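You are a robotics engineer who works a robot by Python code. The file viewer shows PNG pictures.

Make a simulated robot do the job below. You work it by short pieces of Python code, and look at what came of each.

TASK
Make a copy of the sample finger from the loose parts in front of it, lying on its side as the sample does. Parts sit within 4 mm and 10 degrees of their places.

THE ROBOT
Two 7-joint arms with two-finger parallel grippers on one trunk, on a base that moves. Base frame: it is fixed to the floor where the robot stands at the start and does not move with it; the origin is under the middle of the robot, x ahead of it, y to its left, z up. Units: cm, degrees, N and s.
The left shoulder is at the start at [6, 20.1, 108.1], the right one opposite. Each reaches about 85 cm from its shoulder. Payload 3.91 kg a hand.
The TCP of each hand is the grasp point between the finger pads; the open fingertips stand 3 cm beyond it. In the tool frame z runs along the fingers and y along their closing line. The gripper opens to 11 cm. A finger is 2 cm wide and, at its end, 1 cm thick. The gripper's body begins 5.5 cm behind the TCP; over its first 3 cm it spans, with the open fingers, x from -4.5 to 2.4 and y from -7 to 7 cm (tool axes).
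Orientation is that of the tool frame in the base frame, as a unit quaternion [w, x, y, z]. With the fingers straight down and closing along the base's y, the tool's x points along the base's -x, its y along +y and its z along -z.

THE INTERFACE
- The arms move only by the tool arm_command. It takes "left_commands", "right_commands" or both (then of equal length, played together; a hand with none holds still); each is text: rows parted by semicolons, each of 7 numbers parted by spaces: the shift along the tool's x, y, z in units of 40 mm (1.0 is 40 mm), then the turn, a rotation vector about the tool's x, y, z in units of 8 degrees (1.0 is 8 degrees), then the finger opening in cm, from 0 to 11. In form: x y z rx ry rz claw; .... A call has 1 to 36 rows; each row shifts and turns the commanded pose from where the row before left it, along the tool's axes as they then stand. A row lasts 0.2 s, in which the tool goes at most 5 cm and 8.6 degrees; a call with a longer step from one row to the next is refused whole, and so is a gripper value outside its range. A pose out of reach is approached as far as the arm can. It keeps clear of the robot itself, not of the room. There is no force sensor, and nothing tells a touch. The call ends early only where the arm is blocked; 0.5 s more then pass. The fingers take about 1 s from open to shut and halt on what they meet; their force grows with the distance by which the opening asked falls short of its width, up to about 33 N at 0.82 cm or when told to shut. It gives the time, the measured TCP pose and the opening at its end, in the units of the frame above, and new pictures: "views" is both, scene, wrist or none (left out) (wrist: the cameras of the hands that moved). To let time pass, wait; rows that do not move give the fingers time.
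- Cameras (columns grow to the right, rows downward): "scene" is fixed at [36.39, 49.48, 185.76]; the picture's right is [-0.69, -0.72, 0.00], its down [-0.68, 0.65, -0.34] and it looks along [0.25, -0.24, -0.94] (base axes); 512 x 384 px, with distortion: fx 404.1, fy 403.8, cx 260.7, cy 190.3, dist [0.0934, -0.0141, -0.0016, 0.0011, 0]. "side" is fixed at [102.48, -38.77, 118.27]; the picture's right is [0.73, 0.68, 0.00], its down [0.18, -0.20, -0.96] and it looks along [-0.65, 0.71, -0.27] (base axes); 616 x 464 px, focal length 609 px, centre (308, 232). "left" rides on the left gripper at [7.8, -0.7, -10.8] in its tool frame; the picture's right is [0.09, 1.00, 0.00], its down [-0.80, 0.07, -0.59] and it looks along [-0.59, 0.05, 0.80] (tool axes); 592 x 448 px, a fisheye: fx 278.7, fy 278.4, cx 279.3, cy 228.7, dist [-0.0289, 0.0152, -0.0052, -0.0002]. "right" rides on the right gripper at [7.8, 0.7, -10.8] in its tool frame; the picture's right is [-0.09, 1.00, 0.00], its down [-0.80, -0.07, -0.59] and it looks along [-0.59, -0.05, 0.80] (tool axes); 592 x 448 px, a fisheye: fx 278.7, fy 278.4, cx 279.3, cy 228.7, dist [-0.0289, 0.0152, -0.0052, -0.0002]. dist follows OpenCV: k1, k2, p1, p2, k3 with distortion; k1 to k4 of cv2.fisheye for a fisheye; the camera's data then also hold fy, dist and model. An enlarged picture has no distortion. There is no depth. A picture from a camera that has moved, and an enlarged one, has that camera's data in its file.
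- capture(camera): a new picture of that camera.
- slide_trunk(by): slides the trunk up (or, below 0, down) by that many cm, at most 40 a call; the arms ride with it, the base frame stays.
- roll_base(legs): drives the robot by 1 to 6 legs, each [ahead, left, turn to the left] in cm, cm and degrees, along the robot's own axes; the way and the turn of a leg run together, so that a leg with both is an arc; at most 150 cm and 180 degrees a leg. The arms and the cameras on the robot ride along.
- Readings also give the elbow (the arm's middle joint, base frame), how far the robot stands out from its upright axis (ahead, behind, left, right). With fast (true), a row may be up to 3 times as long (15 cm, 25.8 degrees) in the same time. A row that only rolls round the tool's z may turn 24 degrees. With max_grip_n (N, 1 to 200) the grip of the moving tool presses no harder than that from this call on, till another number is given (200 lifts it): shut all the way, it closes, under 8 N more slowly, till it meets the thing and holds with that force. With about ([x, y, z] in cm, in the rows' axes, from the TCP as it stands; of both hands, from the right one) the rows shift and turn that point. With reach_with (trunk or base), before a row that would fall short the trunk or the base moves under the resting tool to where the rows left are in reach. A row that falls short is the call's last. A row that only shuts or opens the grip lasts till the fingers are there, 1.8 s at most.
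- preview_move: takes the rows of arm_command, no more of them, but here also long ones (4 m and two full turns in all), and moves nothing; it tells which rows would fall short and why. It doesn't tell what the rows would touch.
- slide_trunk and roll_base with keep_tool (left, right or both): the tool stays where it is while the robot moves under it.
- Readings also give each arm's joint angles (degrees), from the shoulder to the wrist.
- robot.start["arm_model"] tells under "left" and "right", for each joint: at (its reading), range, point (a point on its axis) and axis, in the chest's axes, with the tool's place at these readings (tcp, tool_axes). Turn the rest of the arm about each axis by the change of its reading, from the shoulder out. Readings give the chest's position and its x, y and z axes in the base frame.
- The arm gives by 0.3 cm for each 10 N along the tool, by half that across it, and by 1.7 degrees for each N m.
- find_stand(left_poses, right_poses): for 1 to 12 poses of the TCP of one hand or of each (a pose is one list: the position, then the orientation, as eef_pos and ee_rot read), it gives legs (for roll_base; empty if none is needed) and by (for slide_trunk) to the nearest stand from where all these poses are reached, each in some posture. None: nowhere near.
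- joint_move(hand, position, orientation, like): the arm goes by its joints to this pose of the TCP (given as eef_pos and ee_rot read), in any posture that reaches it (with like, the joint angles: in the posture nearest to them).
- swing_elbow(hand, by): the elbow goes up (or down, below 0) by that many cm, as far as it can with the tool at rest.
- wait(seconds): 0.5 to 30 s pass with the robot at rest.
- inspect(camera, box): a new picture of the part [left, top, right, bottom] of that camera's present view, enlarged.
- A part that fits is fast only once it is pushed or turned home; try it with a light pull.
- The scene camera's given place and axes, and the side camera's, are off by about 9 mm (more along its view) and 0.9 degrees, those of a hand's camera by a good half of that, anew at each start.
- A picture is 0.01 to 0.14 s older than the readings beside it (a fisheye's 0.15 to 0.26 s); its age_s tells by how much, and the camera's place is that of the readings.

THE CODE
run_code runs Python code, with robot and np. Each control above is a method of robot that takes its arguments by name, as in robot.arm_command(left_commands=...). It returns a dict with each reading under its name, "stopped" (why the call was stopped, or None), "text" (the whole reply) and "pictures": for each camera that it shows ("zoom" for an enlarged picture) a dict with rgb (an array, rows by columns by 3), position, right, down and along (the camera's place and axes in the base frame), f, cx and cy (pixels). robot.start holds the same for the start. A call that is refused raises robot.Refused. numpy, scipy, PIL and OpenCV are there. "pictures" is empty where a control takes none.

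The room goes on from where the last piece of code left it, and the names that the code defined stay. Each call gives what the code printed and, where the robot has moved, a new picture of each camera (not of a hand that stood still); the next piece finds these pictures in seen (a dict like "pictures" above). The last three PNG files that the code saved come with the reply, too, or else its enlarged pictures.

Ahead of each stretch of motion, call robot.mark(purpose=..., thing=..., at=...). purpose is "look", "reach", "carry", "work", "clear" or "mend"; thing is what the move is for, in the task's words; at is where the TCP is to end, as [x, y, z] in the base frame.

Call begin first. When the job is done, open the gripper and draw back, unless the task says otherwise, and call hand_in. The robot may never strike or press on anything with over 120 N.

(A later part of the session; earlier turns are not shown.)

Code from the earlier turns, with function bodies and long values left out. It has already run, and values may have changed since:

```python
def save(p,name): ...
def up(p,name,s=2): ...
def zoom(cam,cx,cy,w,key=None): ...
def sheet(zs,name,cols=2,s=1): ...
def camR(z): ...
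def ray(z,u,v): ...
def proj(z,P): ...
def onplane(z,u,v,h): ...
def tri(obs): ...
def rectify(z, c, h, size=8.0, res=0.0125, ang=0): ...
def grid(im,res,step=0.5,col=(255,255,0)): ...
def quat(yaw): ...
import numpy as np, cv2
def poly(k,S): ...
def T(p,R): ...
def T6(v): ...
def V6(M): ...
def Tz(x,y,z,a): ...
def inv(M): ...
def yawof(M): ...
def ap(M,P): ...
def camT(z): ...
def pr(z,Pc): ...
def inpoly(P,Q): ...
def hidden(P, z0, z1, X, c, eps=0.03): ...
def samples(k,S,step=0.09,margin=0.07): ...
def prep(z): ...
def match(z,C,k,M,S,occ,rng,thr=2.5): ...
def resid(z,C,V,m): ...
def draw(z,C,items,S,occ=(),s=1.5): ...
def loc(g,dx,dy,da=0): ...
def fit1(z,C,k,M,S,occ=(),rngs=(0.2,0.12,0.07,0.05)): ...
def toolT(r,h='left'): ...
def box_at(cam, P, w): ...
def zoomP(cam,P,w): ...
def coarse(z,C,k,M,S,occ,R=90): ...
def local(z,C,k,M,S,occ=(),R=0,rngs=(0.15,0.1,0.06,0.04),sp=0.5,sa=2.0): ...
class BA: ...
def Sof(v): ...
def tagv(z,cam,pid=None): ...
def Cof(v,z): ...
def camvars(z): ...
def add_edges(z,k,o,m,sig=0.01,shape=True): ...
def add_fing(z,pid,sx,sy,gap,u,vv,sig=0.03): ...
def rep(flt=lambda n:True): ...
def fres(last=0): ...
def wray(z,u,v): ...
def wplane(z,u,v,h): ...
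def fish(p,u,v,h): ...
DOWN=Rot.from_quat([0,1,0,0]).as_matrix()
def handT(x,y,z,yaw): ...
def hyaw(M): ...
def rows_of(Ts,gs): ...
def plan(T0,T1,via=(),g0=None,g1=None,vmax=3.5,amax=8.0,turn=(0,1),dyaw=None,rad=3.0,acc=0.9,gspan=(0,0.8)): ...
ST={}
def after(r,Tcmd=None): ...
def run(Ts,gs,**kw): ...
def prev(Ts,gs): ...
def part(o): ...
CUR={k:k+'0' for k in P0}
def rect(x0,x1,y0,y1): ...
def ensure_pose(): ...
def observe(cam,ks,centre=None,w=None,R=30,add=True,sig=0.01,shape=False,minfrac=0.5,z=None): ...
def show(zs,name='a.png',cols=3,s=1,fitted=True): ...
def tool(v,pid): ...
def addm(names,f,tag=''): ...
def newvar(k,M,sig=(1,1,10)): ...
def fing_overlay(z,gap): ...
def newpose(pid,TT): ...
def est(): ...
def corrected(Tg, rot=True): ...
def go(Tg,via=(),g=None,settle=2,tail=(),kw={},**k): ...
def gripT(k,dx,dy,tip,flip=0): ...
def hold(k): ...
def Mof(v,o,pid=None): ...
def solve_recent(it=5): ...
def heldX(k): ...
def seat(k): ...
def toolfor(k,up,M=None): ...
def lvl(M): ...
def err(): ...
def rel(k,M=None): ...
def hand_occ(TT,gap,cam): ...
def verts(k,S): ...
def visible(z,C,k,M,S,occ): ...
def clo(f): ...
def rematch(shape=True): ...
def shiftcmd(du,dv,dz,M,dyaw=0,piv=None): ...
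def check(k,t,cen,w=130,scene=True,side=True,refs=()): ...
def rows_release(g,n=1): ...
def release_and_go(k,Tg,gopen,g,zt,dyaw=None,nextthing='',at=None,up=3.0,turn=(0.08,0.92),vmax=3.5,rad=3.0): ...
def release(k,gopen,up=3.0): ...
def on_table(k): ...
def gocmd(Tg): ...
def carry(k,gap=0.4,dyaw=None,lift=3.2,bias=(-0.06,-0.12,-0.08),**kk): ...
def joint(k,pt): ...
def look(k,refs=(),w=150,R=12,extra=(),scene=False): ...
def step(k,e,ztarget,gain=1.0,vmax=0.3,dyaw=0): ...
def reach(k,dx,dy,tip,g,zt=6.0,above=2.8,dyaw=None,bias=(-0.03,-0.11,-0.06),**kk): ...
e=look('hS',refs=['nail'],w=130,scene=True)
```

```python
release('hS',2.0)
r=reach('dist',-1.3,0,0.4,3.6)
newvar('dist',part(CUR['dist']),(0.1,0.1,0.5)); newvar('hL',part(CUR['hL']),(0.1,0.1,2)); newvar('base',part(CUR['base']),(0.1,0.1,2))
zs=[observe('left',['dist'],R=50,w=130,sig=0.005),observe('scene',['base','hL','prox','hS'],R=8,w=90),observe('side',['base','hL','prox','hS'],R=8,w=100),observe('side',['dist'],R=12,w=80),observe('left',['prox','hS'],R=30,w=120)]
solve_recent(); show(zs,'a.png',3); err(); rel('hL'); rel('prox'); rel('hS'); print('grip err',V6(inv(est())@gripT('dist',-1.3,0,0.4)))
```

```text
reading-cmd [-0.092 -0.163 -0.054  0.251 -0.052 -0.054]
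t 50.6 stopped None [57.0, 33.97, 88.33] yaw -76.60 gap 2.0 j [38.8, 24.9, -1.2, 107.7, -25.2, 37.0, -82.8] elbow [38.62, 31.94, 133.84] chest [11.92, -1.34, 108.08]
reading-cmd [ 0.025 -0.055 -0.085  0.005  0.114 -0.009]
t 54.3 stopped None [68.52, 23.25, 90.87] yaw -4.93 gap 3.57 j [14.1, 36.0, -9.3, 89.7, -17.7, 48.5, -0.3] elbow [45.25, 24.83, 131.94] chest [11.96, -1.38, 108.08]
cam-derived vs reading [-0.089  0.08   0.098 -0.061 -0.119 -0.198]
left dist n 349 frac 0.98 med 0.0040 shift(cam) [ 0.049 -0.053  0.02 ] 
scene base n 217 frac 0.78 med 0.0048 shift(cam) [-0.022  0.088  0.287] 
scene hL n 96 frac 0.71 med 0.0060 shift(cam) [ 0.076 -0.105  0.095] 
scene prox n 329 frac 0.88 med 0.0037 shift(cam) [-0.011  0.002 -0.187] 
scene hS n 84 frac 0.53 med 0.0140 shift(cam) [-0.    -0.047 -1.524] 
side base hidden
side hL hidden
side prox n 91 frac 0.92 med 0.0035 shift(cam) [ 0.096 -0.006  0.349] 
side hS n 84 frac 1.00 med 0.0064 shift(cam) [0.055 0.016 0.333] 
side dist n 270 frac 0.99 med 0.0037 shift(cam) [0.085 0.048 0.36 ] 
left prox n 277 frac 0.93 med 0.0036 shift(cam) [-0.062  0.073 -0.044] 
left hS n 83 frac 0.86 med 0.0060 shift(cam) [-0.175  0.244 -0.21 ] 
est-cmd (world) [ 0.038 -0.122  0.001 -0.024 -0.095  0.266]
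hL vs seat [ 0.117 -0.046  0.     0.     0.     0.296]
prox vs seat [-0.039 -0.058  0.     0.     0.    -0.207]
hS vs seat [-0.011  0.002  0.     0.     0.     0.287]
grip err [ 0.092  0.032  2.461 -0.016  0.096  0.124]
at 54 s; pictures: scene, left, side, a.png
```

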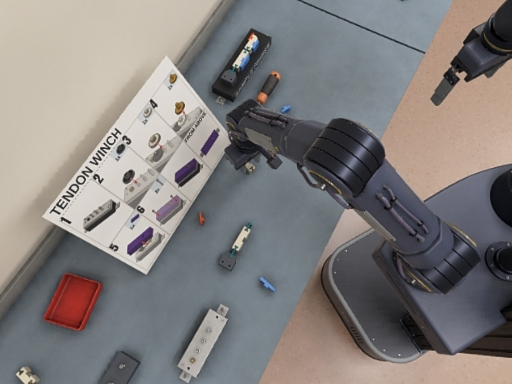

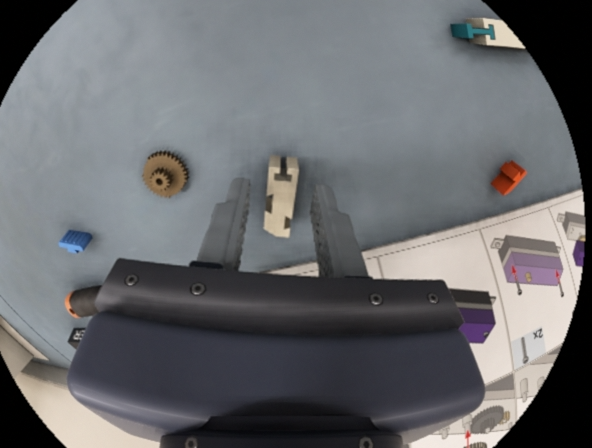

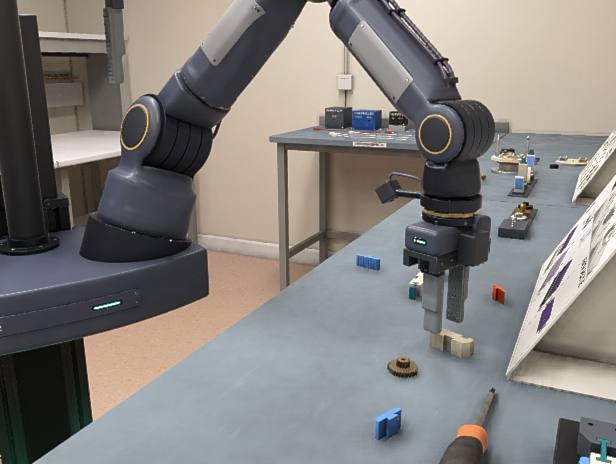

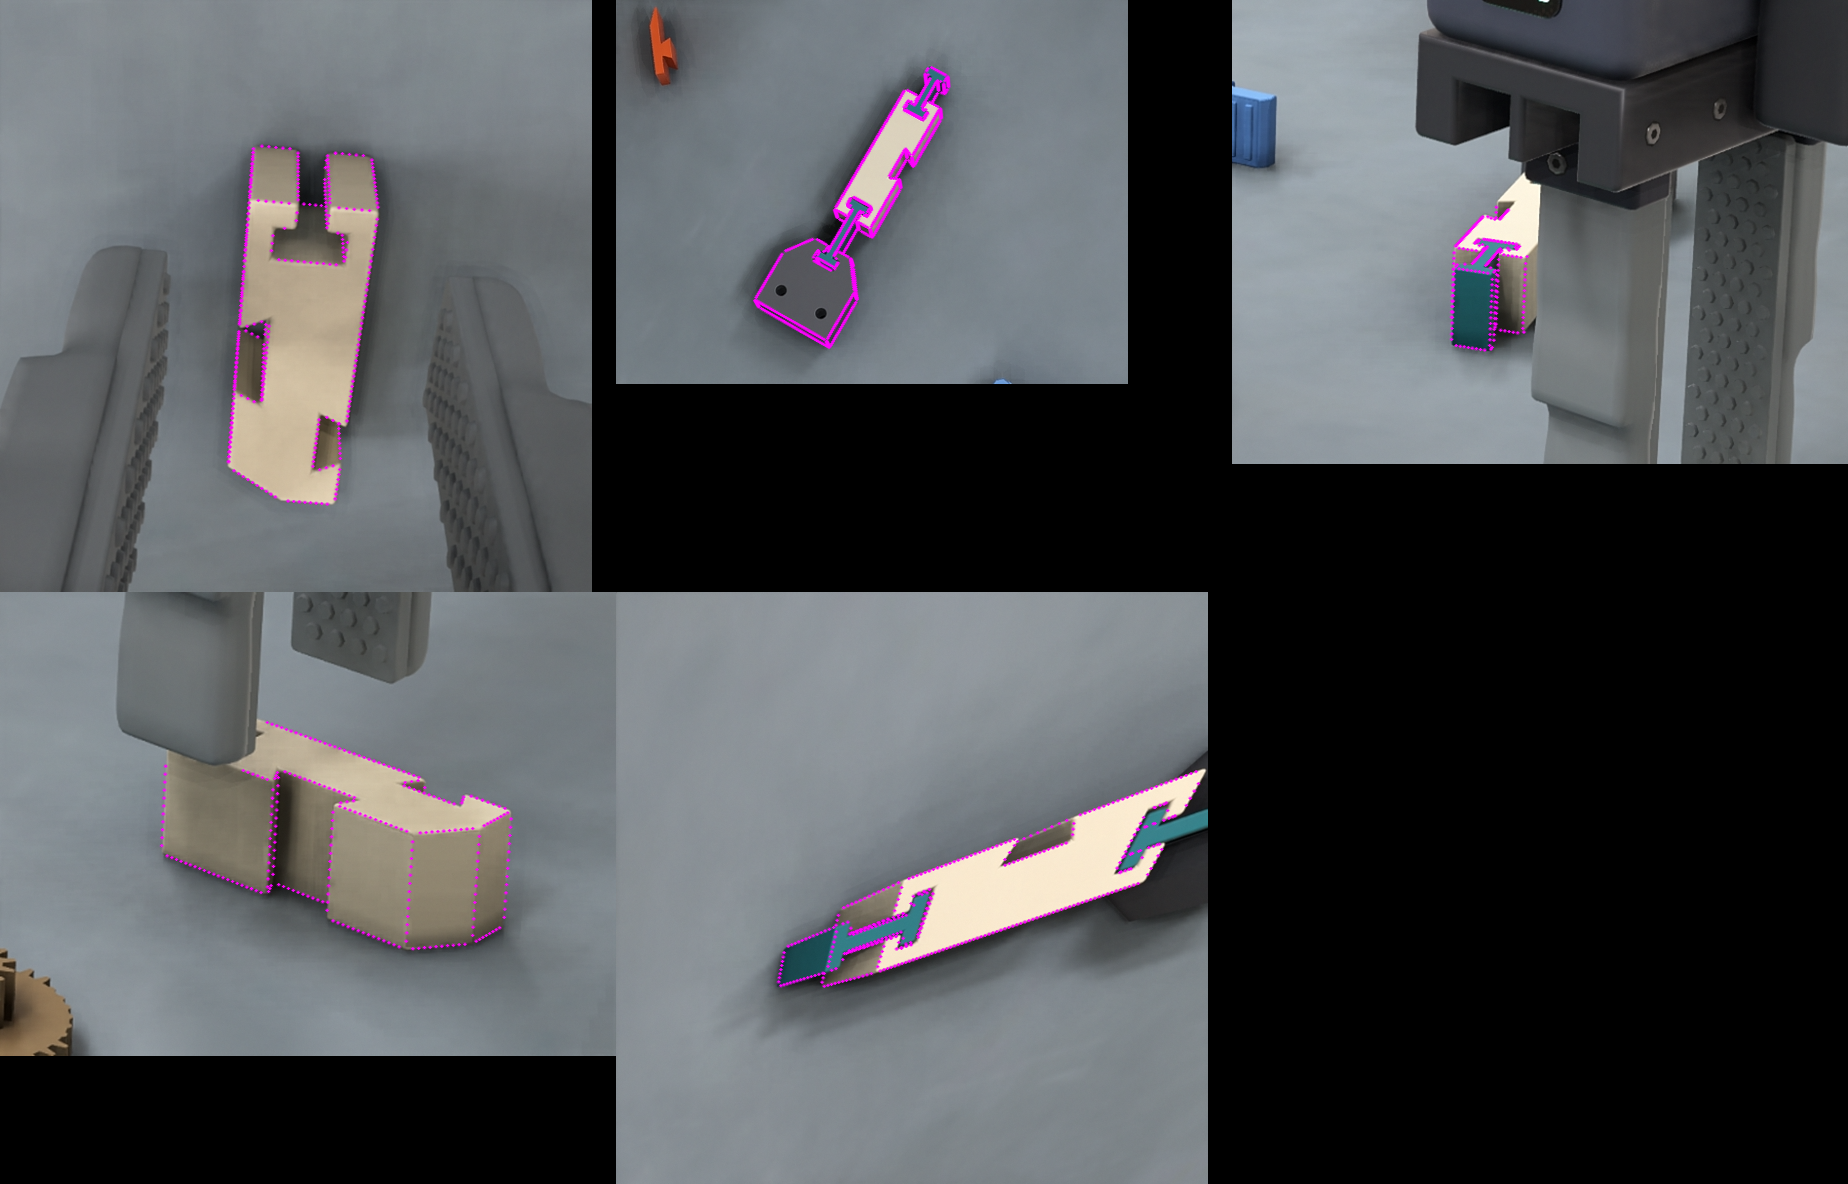

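```python
r=go(gocmd(gripT('dist',-1.3,0,0.45)),g=2.9,vmax=1.2,acc=0.6,tail=[None,0.0],settle=2,kw=dict(max_grip_n=15))
hold('dist'); on_table('dist')
zs=[observe('left',['dist'],R=30,w=140,sig=0.005),observe('side',['dist'],R=12,w=80)]; observe('left',['nail'],R=30)
solve_recent(); show(zs,'a.png',2); err(); print('held',V6(heldX('dist')@T(np.array([-1.3,0,0]),DOWN)),'world',V6(part(CUR['dist'])))
```

```text
reading-cmd [-0.088 -0.153  0.094  0.348  0.1    0.019]
t 57.7 stopped None [68.54, 23.18, 88.28] yaw -4.82 gap 1.8 j [15.3, 38.8, -9.4, 90.0, -17.6, 45.2, -0.6] elbow [46.11, 25.05, 130.95] chest [11.96, -1.38, 108.08]
cam-derived vs reading [-0.041  0.214 -0.063 -0.043  0.004  0.024]
left dist n 274 frac 0.95 med 0.0053 shift(cam) [0.032 0.101 0.019] 
side dist n 178 frac 1.00 med 0.0042 shift(cam) [0.113 0.053 0.332] 
left nail n 165 frac 0.99 med 0.0043 shift(cam) [-0.114  0.15  -0.086] 
est-cmd (world) [ 0.026 -0.061 -0.14  -0.35   0.133  0.02 ]
held [-0.022 -0.008  3.321 -0.056 -0.041 -0.549] world [69.802 23.153 84.911 -0.301  0.077 -4.226]
at 58 s; pictures: scene, left, side, a.png
```

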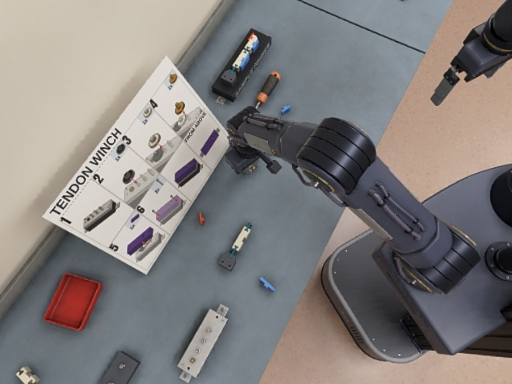

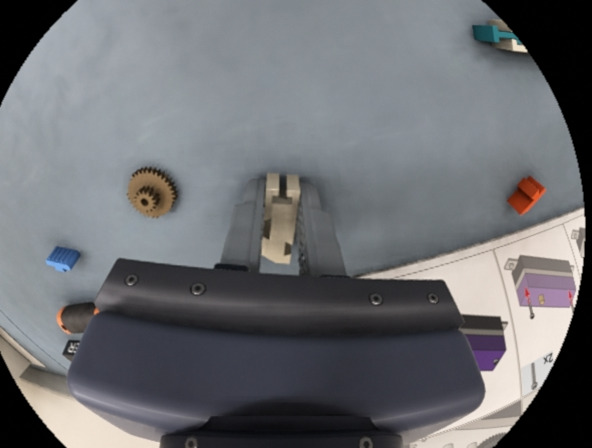

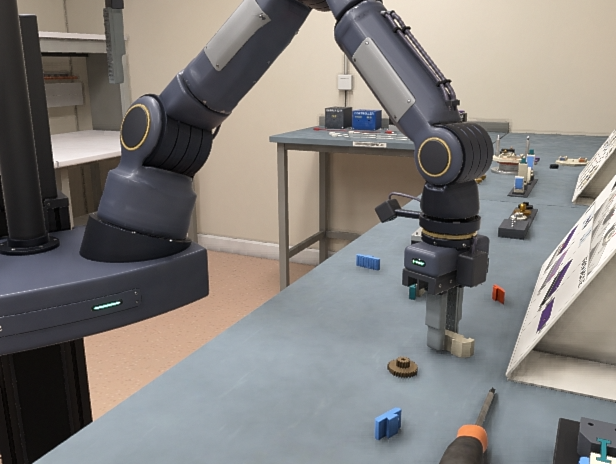

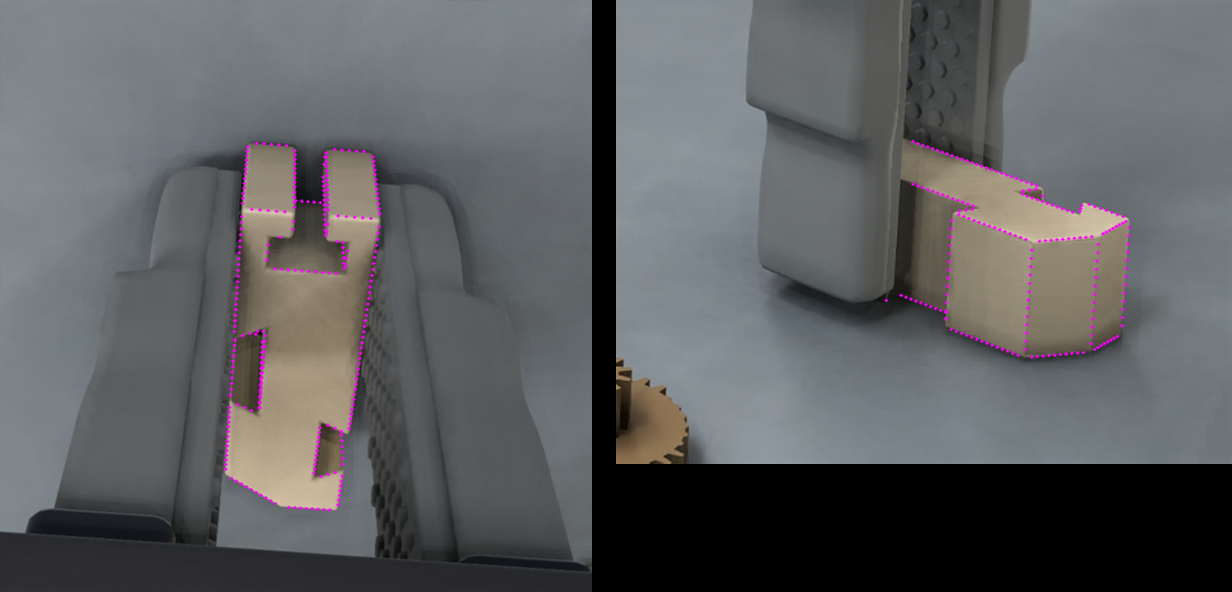

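```python
r=carry('dist',gap=0.27,bias=(-0.02,-0.12,-0.05),lift=2.4,rad=2.0)
newvar('hS',part(CUR['hS']),(0.05,0.05,1))
e=look('dist',refs=['nail'],R=25,w=150,scene=True)
```

```text
reading-cmd [ 0.05  -0.22   0.121  0.092 -0.069 -0.209]
t 60.8 stopped None [57.05, 33.59, 90.41] yaw -73.49 gap 1.8 j [39.7, 21.9, 1.8, 107.8, -25.4, 40.5, -78.9] elbow [36.89, 31.61, 134.73] chest [11.92, -1.35, 108.08]
cam-derived vs reading [-0.131  0.269 -0.118 -0.027  0.077  0.025]
left dist n 254 frac 0.95 med 0.0084 shift(cam) [0.002 0.005 0.057] 
left hS n 70 frac 0.75 med 0.0087 shift(cam) [ 0.011  0.098 -0.579] 
left prox n 145 frac 0.97 med 0.0025 shift(cam) [ 0.056  0.015 -0.177] 
side dist n 241 frac 1.00 med 0.0043 shift(cam) [-0.01   0.092  0.144] 
side hS n 37 frac 0.84 med 0.0072 shift(cam) [-0.034  0.008  0.022] 
side prox n 128 frac 0.93 med 0.0016 shift(cam) [ 0.002 -0.018 -0.025] 
scene dist n 88 frac 0.97 med 0.0032 shift(cam) [0.038 0.059 0.321] 
scene hS n 40 frac 0.82 med 0.0050 shift(cam) [-0.012 -0.035  0.009] 
scene prox n 125 frac 0.95 med 0.0020 shift(cam) [-0.002 -0.037 -0.508] 
left nail n 174 frac 0.97 med 0.0020 shift(cam) [ 0.032  0.028 -0.107] 
left dist n 155 frac 0.99 med 0.0056 shift(cam) [-0.012 -0.007  0.065] 
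left hS n 81 frac 0.86 med 0.0044 shift(cam) [ 0.009  0.079 -0.292] 
est-cmd (world) [-0.053 -0.149 -0.111 -0.009  0.235  0.28 ]
dist vs seat [ 0.049 -0.079  2.172 -0.113 -0.104 -0.726]
joint offset (u,v,z) [ 0.05  -0.054  2.168]
at 61 s; pictures: scene, left, side, a.png
```

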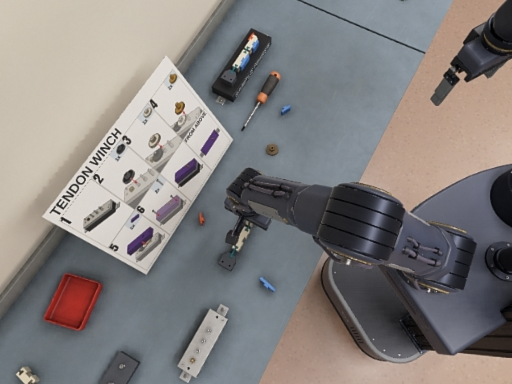

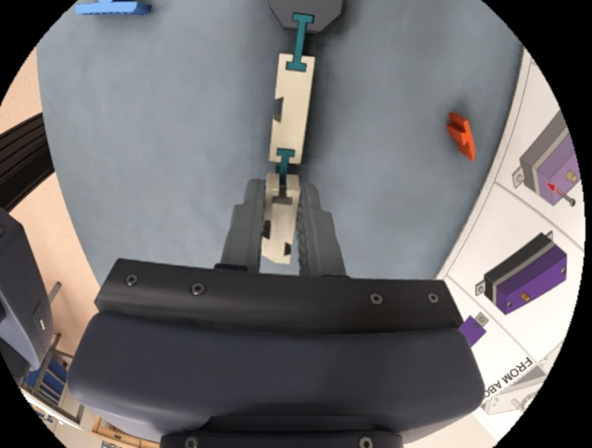

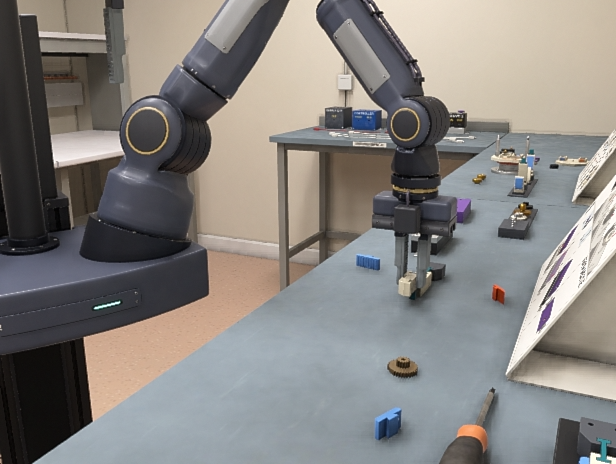

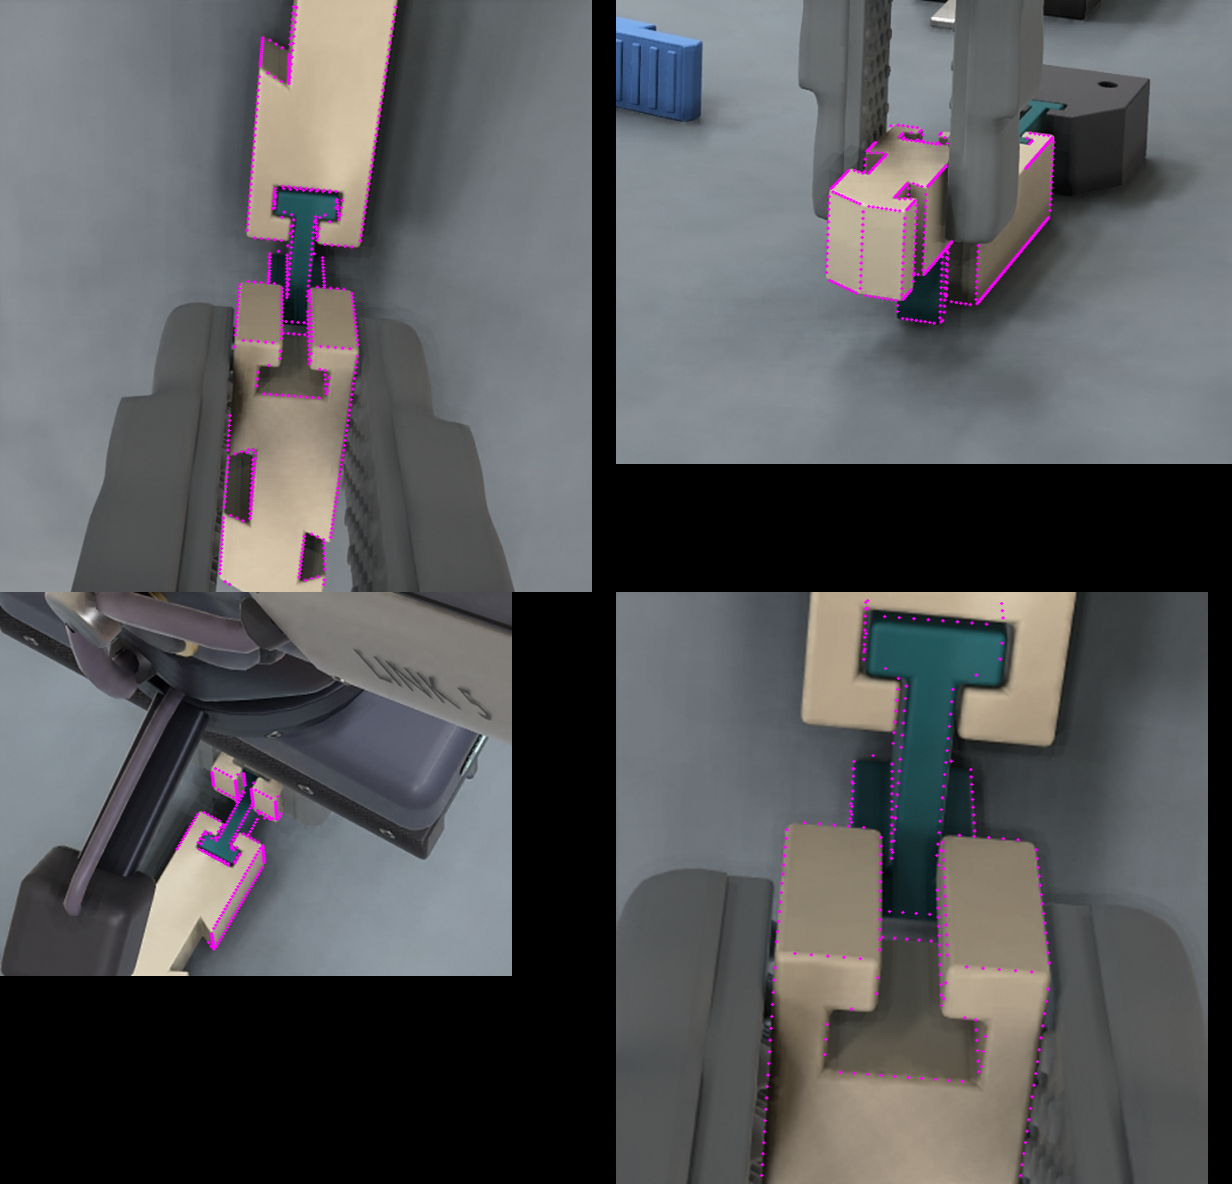

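```python
e2=e.copy(); e2[0]=0.025
r=step('dist',e2,1.6,0.85,vmax=0.2)
newvar('hS',part(CUR['hS']),(0.08,0.08,2)); newvar('prox',part(CUR['prox']),(0.05,0.05,1))
e=look('dist',refs=['nail'],w=150,scene=True)
```

```text
reading-cmd [-0.071 -0.211 -0.158  0.115 -0.229 -0.277]
t 62.1 stopped None [57.13, 33.51, 90.12] yaw -73.42 gap 1.8 j [39.8, 22.6, 1.6, 107.7, -25.6, 39.8, -78.8] elbow [37.18, 31.96, 134.53] chest [11.92, -1.34, 108.08]
cam-derived vs reading [-0.018  0.269  0.23   0.06   0.14   0.07 ]
left dist n 264 frac 0.97 med 0.0089 shift(cam) [-0.001  0.002  0.057] 
left hS n 63 frac 0.79 med 0.0055 shift(cam) [-0.009  0.038 -0.26 ] 
left prox n 144 frac 0.94 med 0.0021 shift(cam) [-0.011 -0.029 -0.067] 
side dist n 234 frac 0.98 med 0.0047 shift(cam) [ 0.02  -0.047  0.074] 
side hS hidden
side prox n 111 frac 0.94 med 0.0015 shift(cam) [-0.005 -0.019 -0.049] 
scene dist n 83 frac 0.99 med 0.0029 shift(cam) [ 0.004 -0.009  0.053] 
scene hS n 30 frac 0.73 med 0.0086 shift(cam) [-0.013 -0.02  -0.007] 
scene prox n 125 frac 0.93 med 0.0025 shift(cam) [-0.002 -0.024 -0.385] 
left nail n 172 frac 0.96 med 0.0020 shift(cam) [-0.019 -0.046  0.059] 
left dist n 159 frac 0.99 med 0.0057 shift(cam) [-0.    -0.009  0.061] 
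left hS n 74 frac 0.91 med 0.0086 shift(cam) [-0.019  0.23  -0.805] 
est-cmd (world) [-0.047 -0.104 -0.071 -0.101 -0.172  0.285]
dist vs seat [ 0.038 -0.022  1.649  0.216 -0.387 -1.078]
joint offset (u,v,z) [0.038 0.015 1.636]
at 62 s; pictures: scene, left, side, a.png
```

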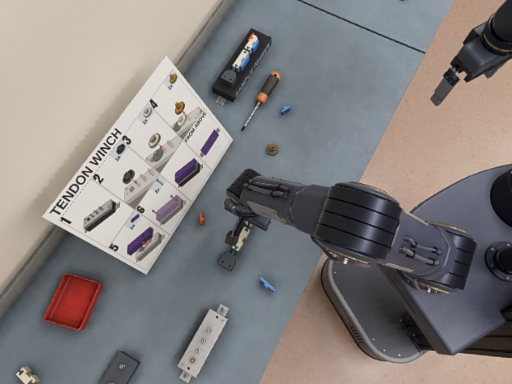

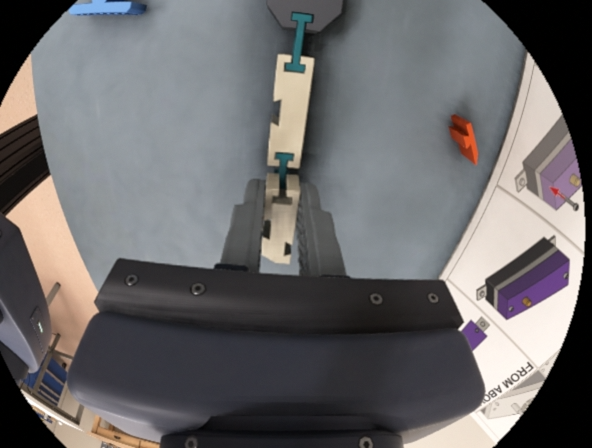

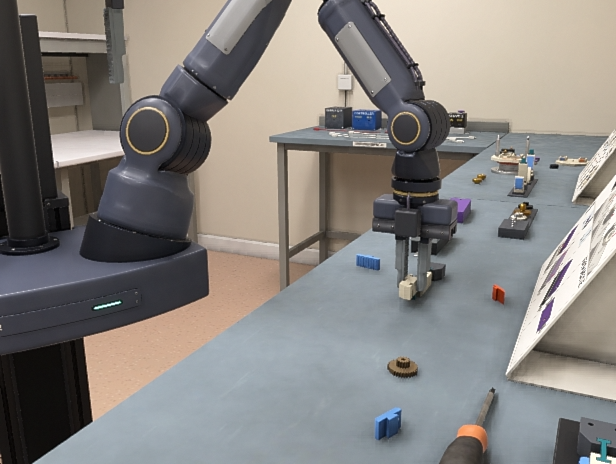

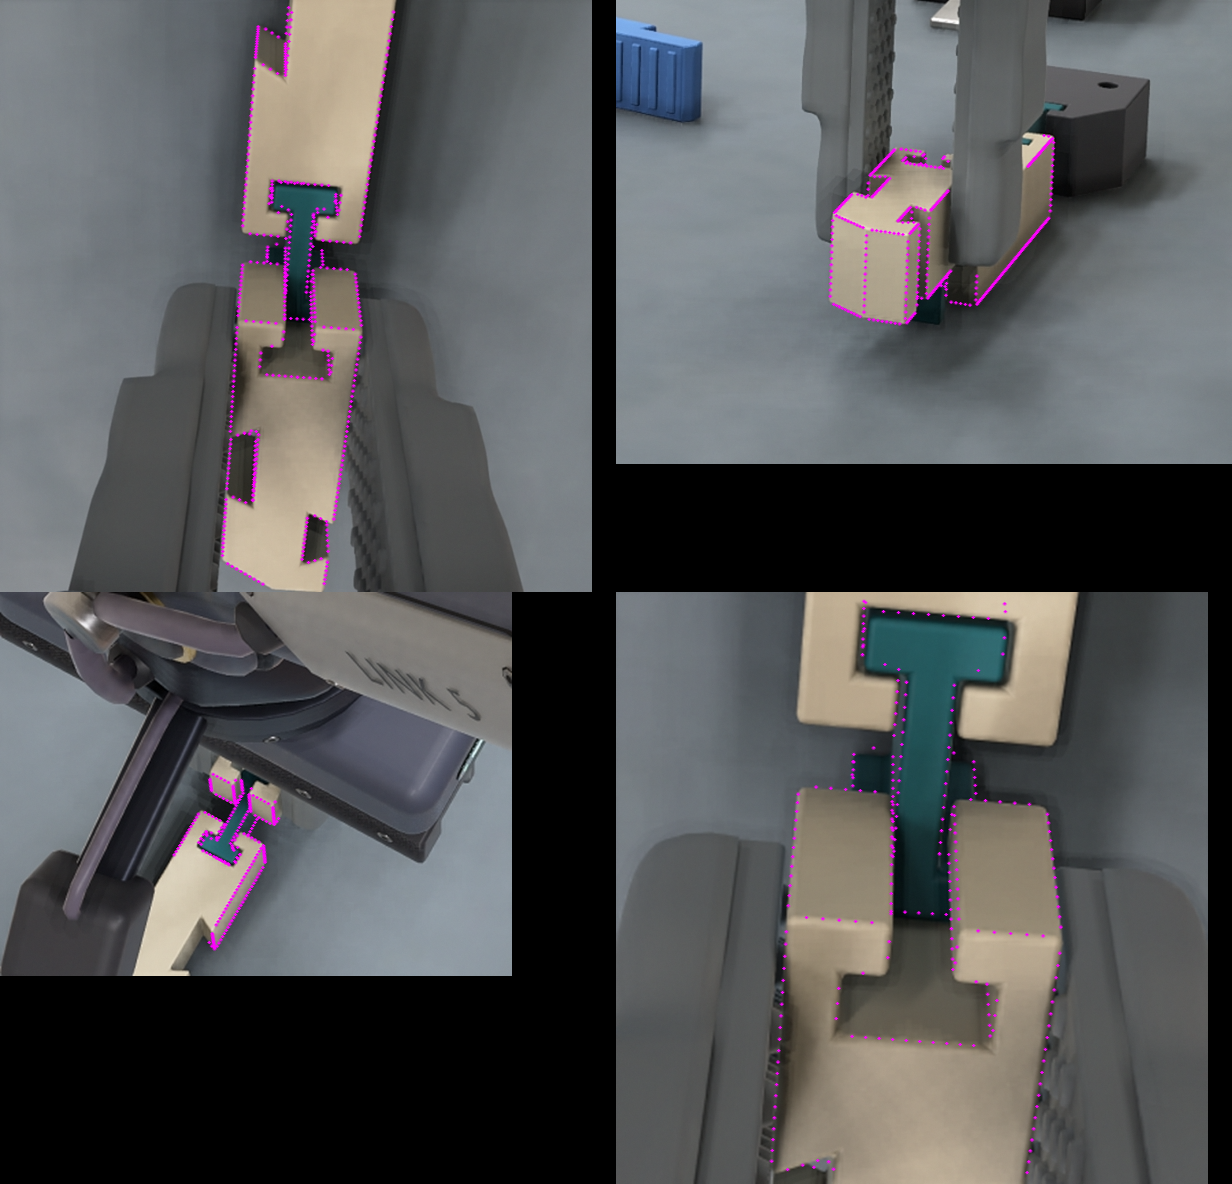

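```python
r=go(shiftcmd(0.0,0.0,-1.68,seat('dist')),vmax=0.5,acc=0.4)
newvar('hS',part(CUR['hS']),(0.1,0.1,2)); newvar('prox',part(CUR['prox']),(0.1,0.1,1.5))
e=look('dist',refs=['nail'],w=150,scene=True)
print('yaws',{k:round(yawof(part(CUR[k])),2) for k in ['base','hL','prox','hS','dist']})
```

```text
reading-cmd [-0.087 -0.122 -0.068  0.092 -0.069 -0.277]
t 63.6 stopped None [57.22, 33.52, 88.35] yaw -73.42 gap 1.8 j [39.9, 24.9, 0.9, 107.9, -26.5, 37.3, -78.0] elbow [38.03, 32.14, 133.76] chest [11.93, -1.35, 108.08]
cam-derived vs reading [-0.04   0.165  0.056 -0.071  0.04   0.061]
left dist n 226 frac 0.97 med 0.0072 shift(cam) [0.008 0.003 0.053] 
left hS n 71 frac 0.69 med 0.0074 shift(cam) [-0.036  0.171 -0.815] 
left prox n 140 frac 0.96 med 0.0028 shift(cam) [ 0.008  0.046 -0.076] 
side dist n 219 frac 0.99 med 0.0052 shift(cam) [ 0.047 -0.005  0.175] 
side hS n 36 frac 0.80 med 0.0073 shift(cam) [-0.036  0.005 -0.03 ] 
side prox n 72 frac 1.00 med 0.0015 shift(cam) [0.012 0.003 0.069] 
scene dist n 52 frac 0.93 med 0.0038 shift(cam) [-0.006 -0.021 -0.062] 
scene hS n 39 frac 0.83 med 0.0109 shift(cam) [ 0.004 -0.01  -0.009] 
scene prox n 92 frac 0.88 med 0.0027 shift(cam) [ 0.011 -0.032 -0.163] 
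left nail n 173 frac 0.97 med 0.0025 shift(cam) [-0.023  0.033 -0.02 ] 
left dist n 170 frac 1.00 med 0.0063 shift(cam) [ 0.003 -0.003  0.019] 
left hS n 65 frac 0.71 med 0.0060 shift(cam) [-0.019  0.258 -2.34 ] 
est-cmd (world) [-0.04  -0.117 -0.034 -0.117  0.028  0.278]
dist vs seat [ 0.005  0.036  0.007  0.052 -0.342  0.101]
joint offset (u,v,z) [ 0.005  0.032 -0.004]
yaws {'base': np.float64(-73.57), 'hL': np.float64(-73.38), 'prox': np.float64(-73.64), 'hS': np.float64(-73.01), 'dist': np.float64(-72.91)}
at 64 s; pictures: scene, left, side, a.png
```

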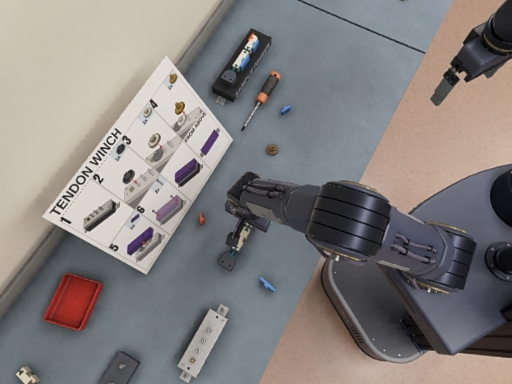

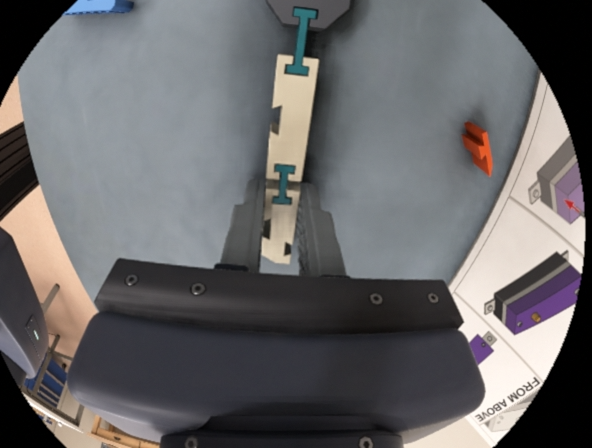

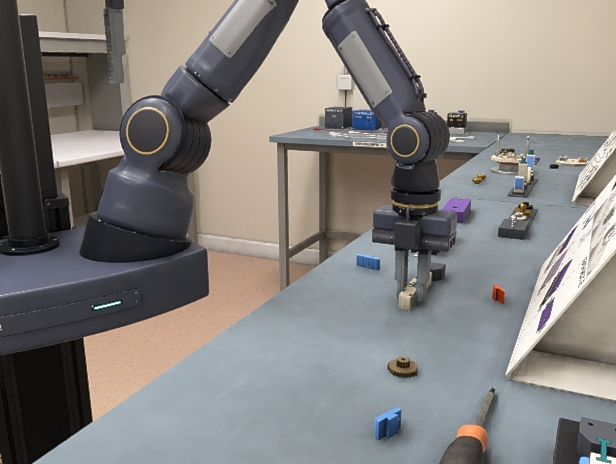

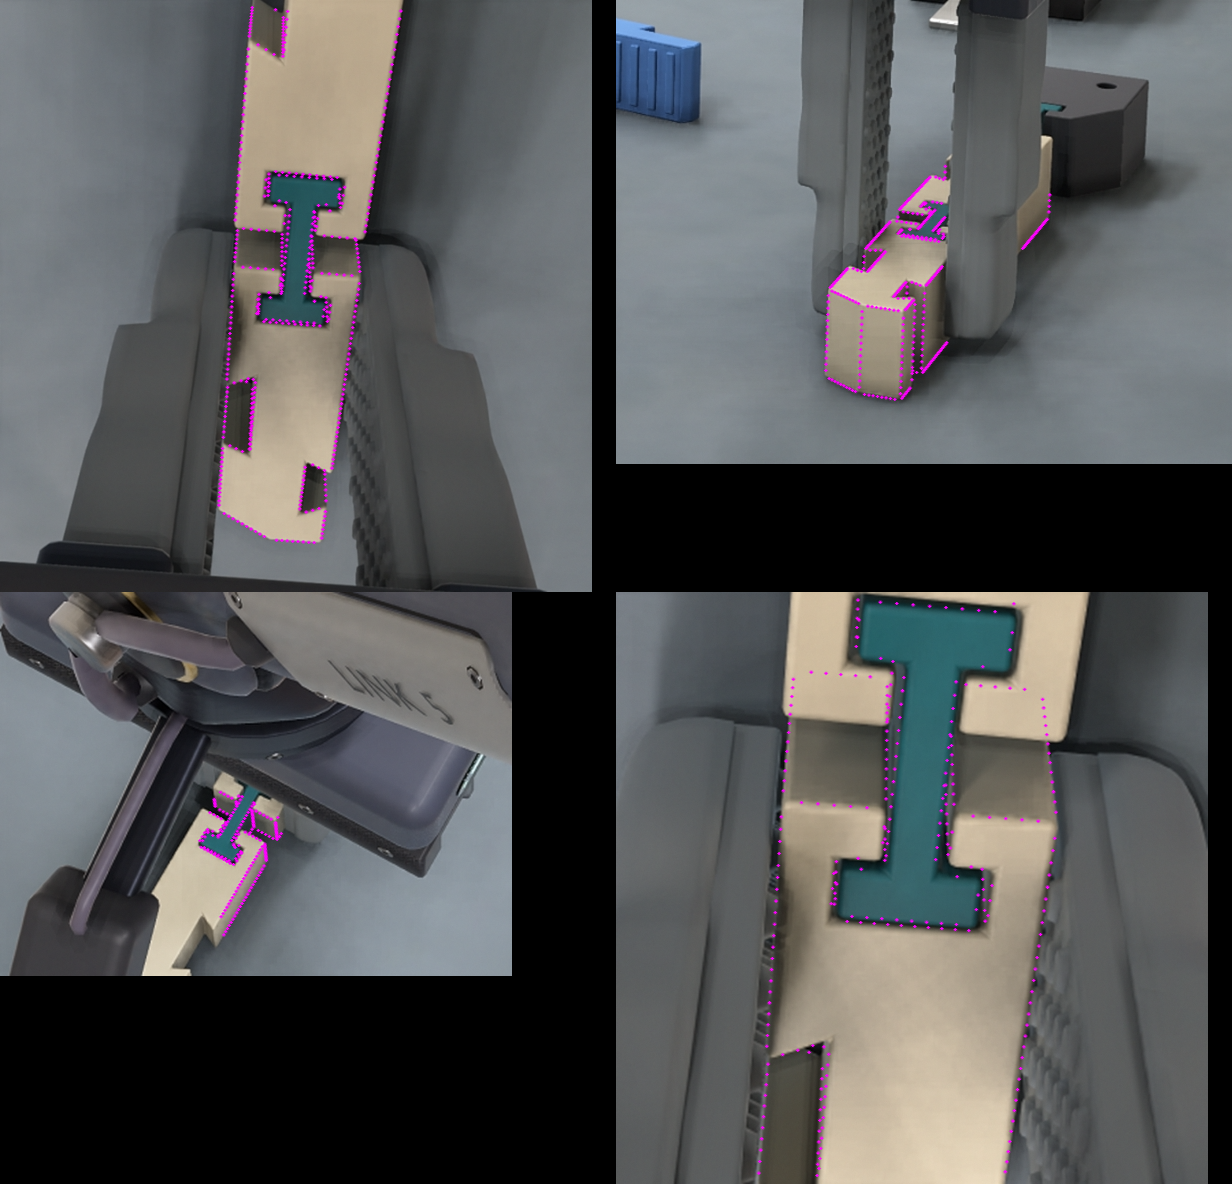

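```python
release('dist',3.0)
r=reach('padL',0,-0.1,1.3,2.8,above=2.7)
newvar('padL',part(CUR['padL']),(0.1,0.1,0.5))
for k in ['base','hL']: newvar(k,part(CUR[k]),(0.1,0.1,2))
zs=[observe('left',['padL'],R=50,w=130,sig=0.005),observe('side',['padL'],R=12,w=80),observe('side',['base','hL','prox','hS','dist'],R=8,w=110),observe('left',['prox','hS','dist','hL'],R=30,w=130),observe('scene',['hS','dist'],R=8,w=60)]
solve_recent(); show(zs,'a.png',3); err(); print('grip err',V6(inv(est())@gripT('padL',0,-0.1,1.3)))
```

```text
reading-cmd [-0.111 -0.077 -0.078  0.206 -0.298 -0.209]
t 64.4 stopped None [57.27, 33.51, 88.36] yaw -73.49 gap 2.98 j [39.9, 25.0, 1.0, 107.7, -26.4, 37.5, -78.0] elbow [38.16, 32.1, 133.88] chest [11.93, -1.35, 108.08]
reading-cmd [ 0.165 -0.032  0.105  0.105  0.234 -0.02 ]
t 67.9 stopped None [43.18, 41.69, 90.58] yaw 4.70 gap 2.87 j [49.5, 10.5, -15.5, 120.2, -10.9, 32.0, -36.5] elbow [30.54, 30.75, 137.52] chest [11.89, -1.33, 108.08]
cam-derived vs reading [ 0.037  0.065 -0.072 -0.14  -0.099  0.006]
left padL n 191 frac 0.86 med 0.0092 shift(cam) [ 0.135 -0.094 -0.246] 
side padL n 159 frac 0.91 med 0.0061 shift(cam) [-0.115 -0.053 -0.834] 
side base n 198 frac 0.85 med 0.0057 shift(cam) [0.034 0.029 0.175] 
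side hL n 72 frac 0.92 med 0.0035 shift(cam) [0.022 0.001 0.024] 
side prox n 288 frac 0.99 med 0.0021 shift(cam) [ 0.005 -0.008 -0.002] 
side hS n 41 frac 0.82 med 0.0090 shift(cam) [-0.028  0.006 -0.027] 
side dist n 294 frac 0.98 med 0.0038 shift(cam) [0.051 0.022 0.149] 
left prox hidden
left hS hidden
left dist hidden
left hL hidden
scene hS n 70 frac 0.40 med 0.0171 shift(cam) [ 0.067 -0.312 -2.78 ] REJECTED
scene dist n 297 frac 0.91 med 0.0034 shift(cam) [-0.032 -0.032  0.117] 
est-cmd (world) [-0.017 -0.151 -0.159 -0.317  0.089  0.086]
grip err [ 0.022  0.073  1.301 -0.309 -0.114  0.346]
at 68 s; pictures: scene, left, side, a.png
```

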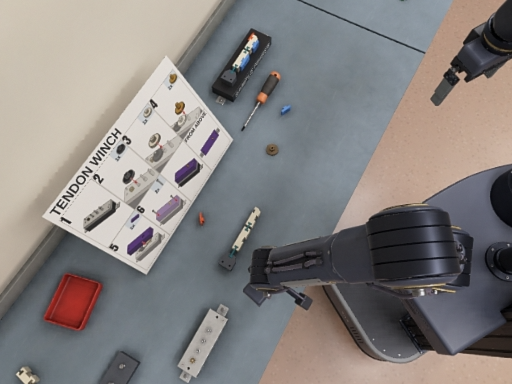

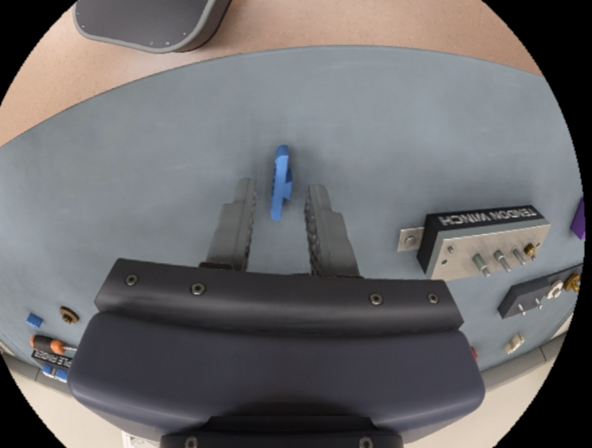

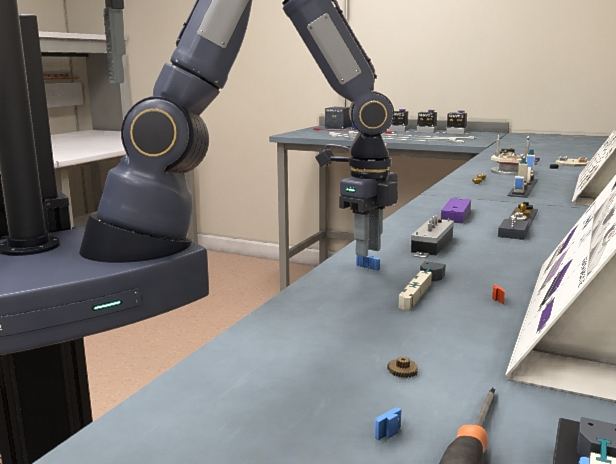

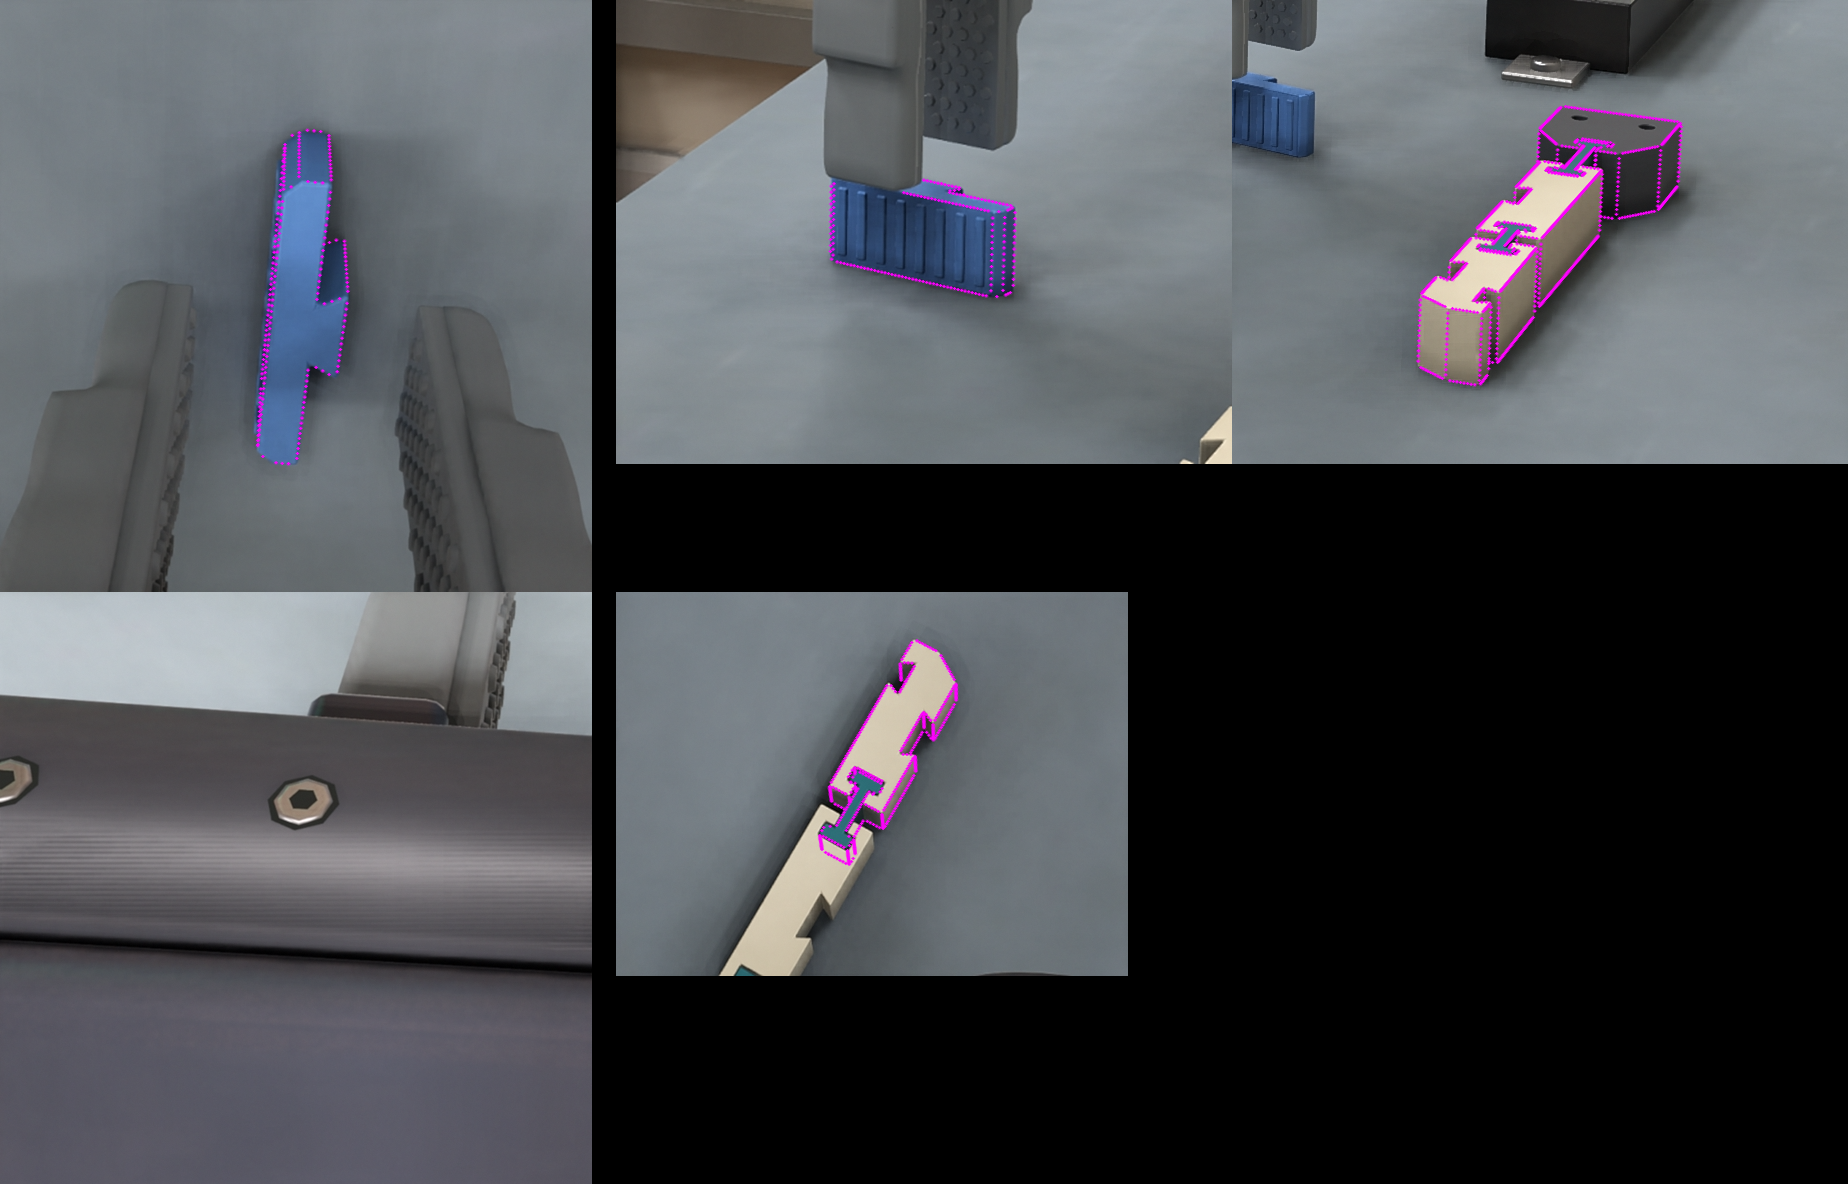

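```python
def gobias(Tg,bias=(-0.02,-0.13,-0.07),k=0.5):
    # the arm's error half persists, half returns to its mean
    e=est()[:3,3]-ST['cmd'][:3,3]; M=Tg.copy(); M[:3,3]-=k*e+(1-k)*np.array(bias); return M
r=go(gobias(gripT('padL',0,-0.11,1.27)),g=2.0,vmax=0.8,acc=0.5,tail=[None,0.0],settle=2,kw=dict(max_grip_n=12))
hold('padL'); on_table('padL')
zs=[observe('left',['padL'],R=30,w=130,sig=0.005),observe('side',['padL'],R=12,w=70)]
solve_recent(); show(zs,'a.png',2,1.4); err(); print('held',V6(heldX('padL')@T(np.array([0,-0.11,0]),DOWN)),'world',V6(part(CUR['padL'])))
```

```text
reading-cmd [ 0.031 -0.217 -0.061  0.106  0.233  0.064]
t 70.4 stopped None [43.3, 41.56, 89.37] yaw 4.36 gap 1.01 j [50.0, 12.9, -15.5, 120.5, -10.6, 29.4, -37.0] elbow [31.66, 31.38, 137.08] chest [11.89, -1.33, 108.08]
cam-derived vs reading [ 0.042  0.162  0.213 -0.054  0.075 -0.002]
left padL n 129 frac 0.88 med 0.0087 shift(cam) [-0.11  -0.001 -0.08 ] 
side padL n 137 frac 0.88 med 0.0064 shift(cam) [-0.011 -0.023  0.237] 
est-cmd (world) [-0.081 -0.096 -0.219  0.001  0.298  0.028]
held [-0.054 -0.093  4.138  1.719 -0.228  0.124] world [43.265 41.704 84.948 -1.697  0.003  4.329]
at 70 s; pictures: scene, left, side, a.png
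```

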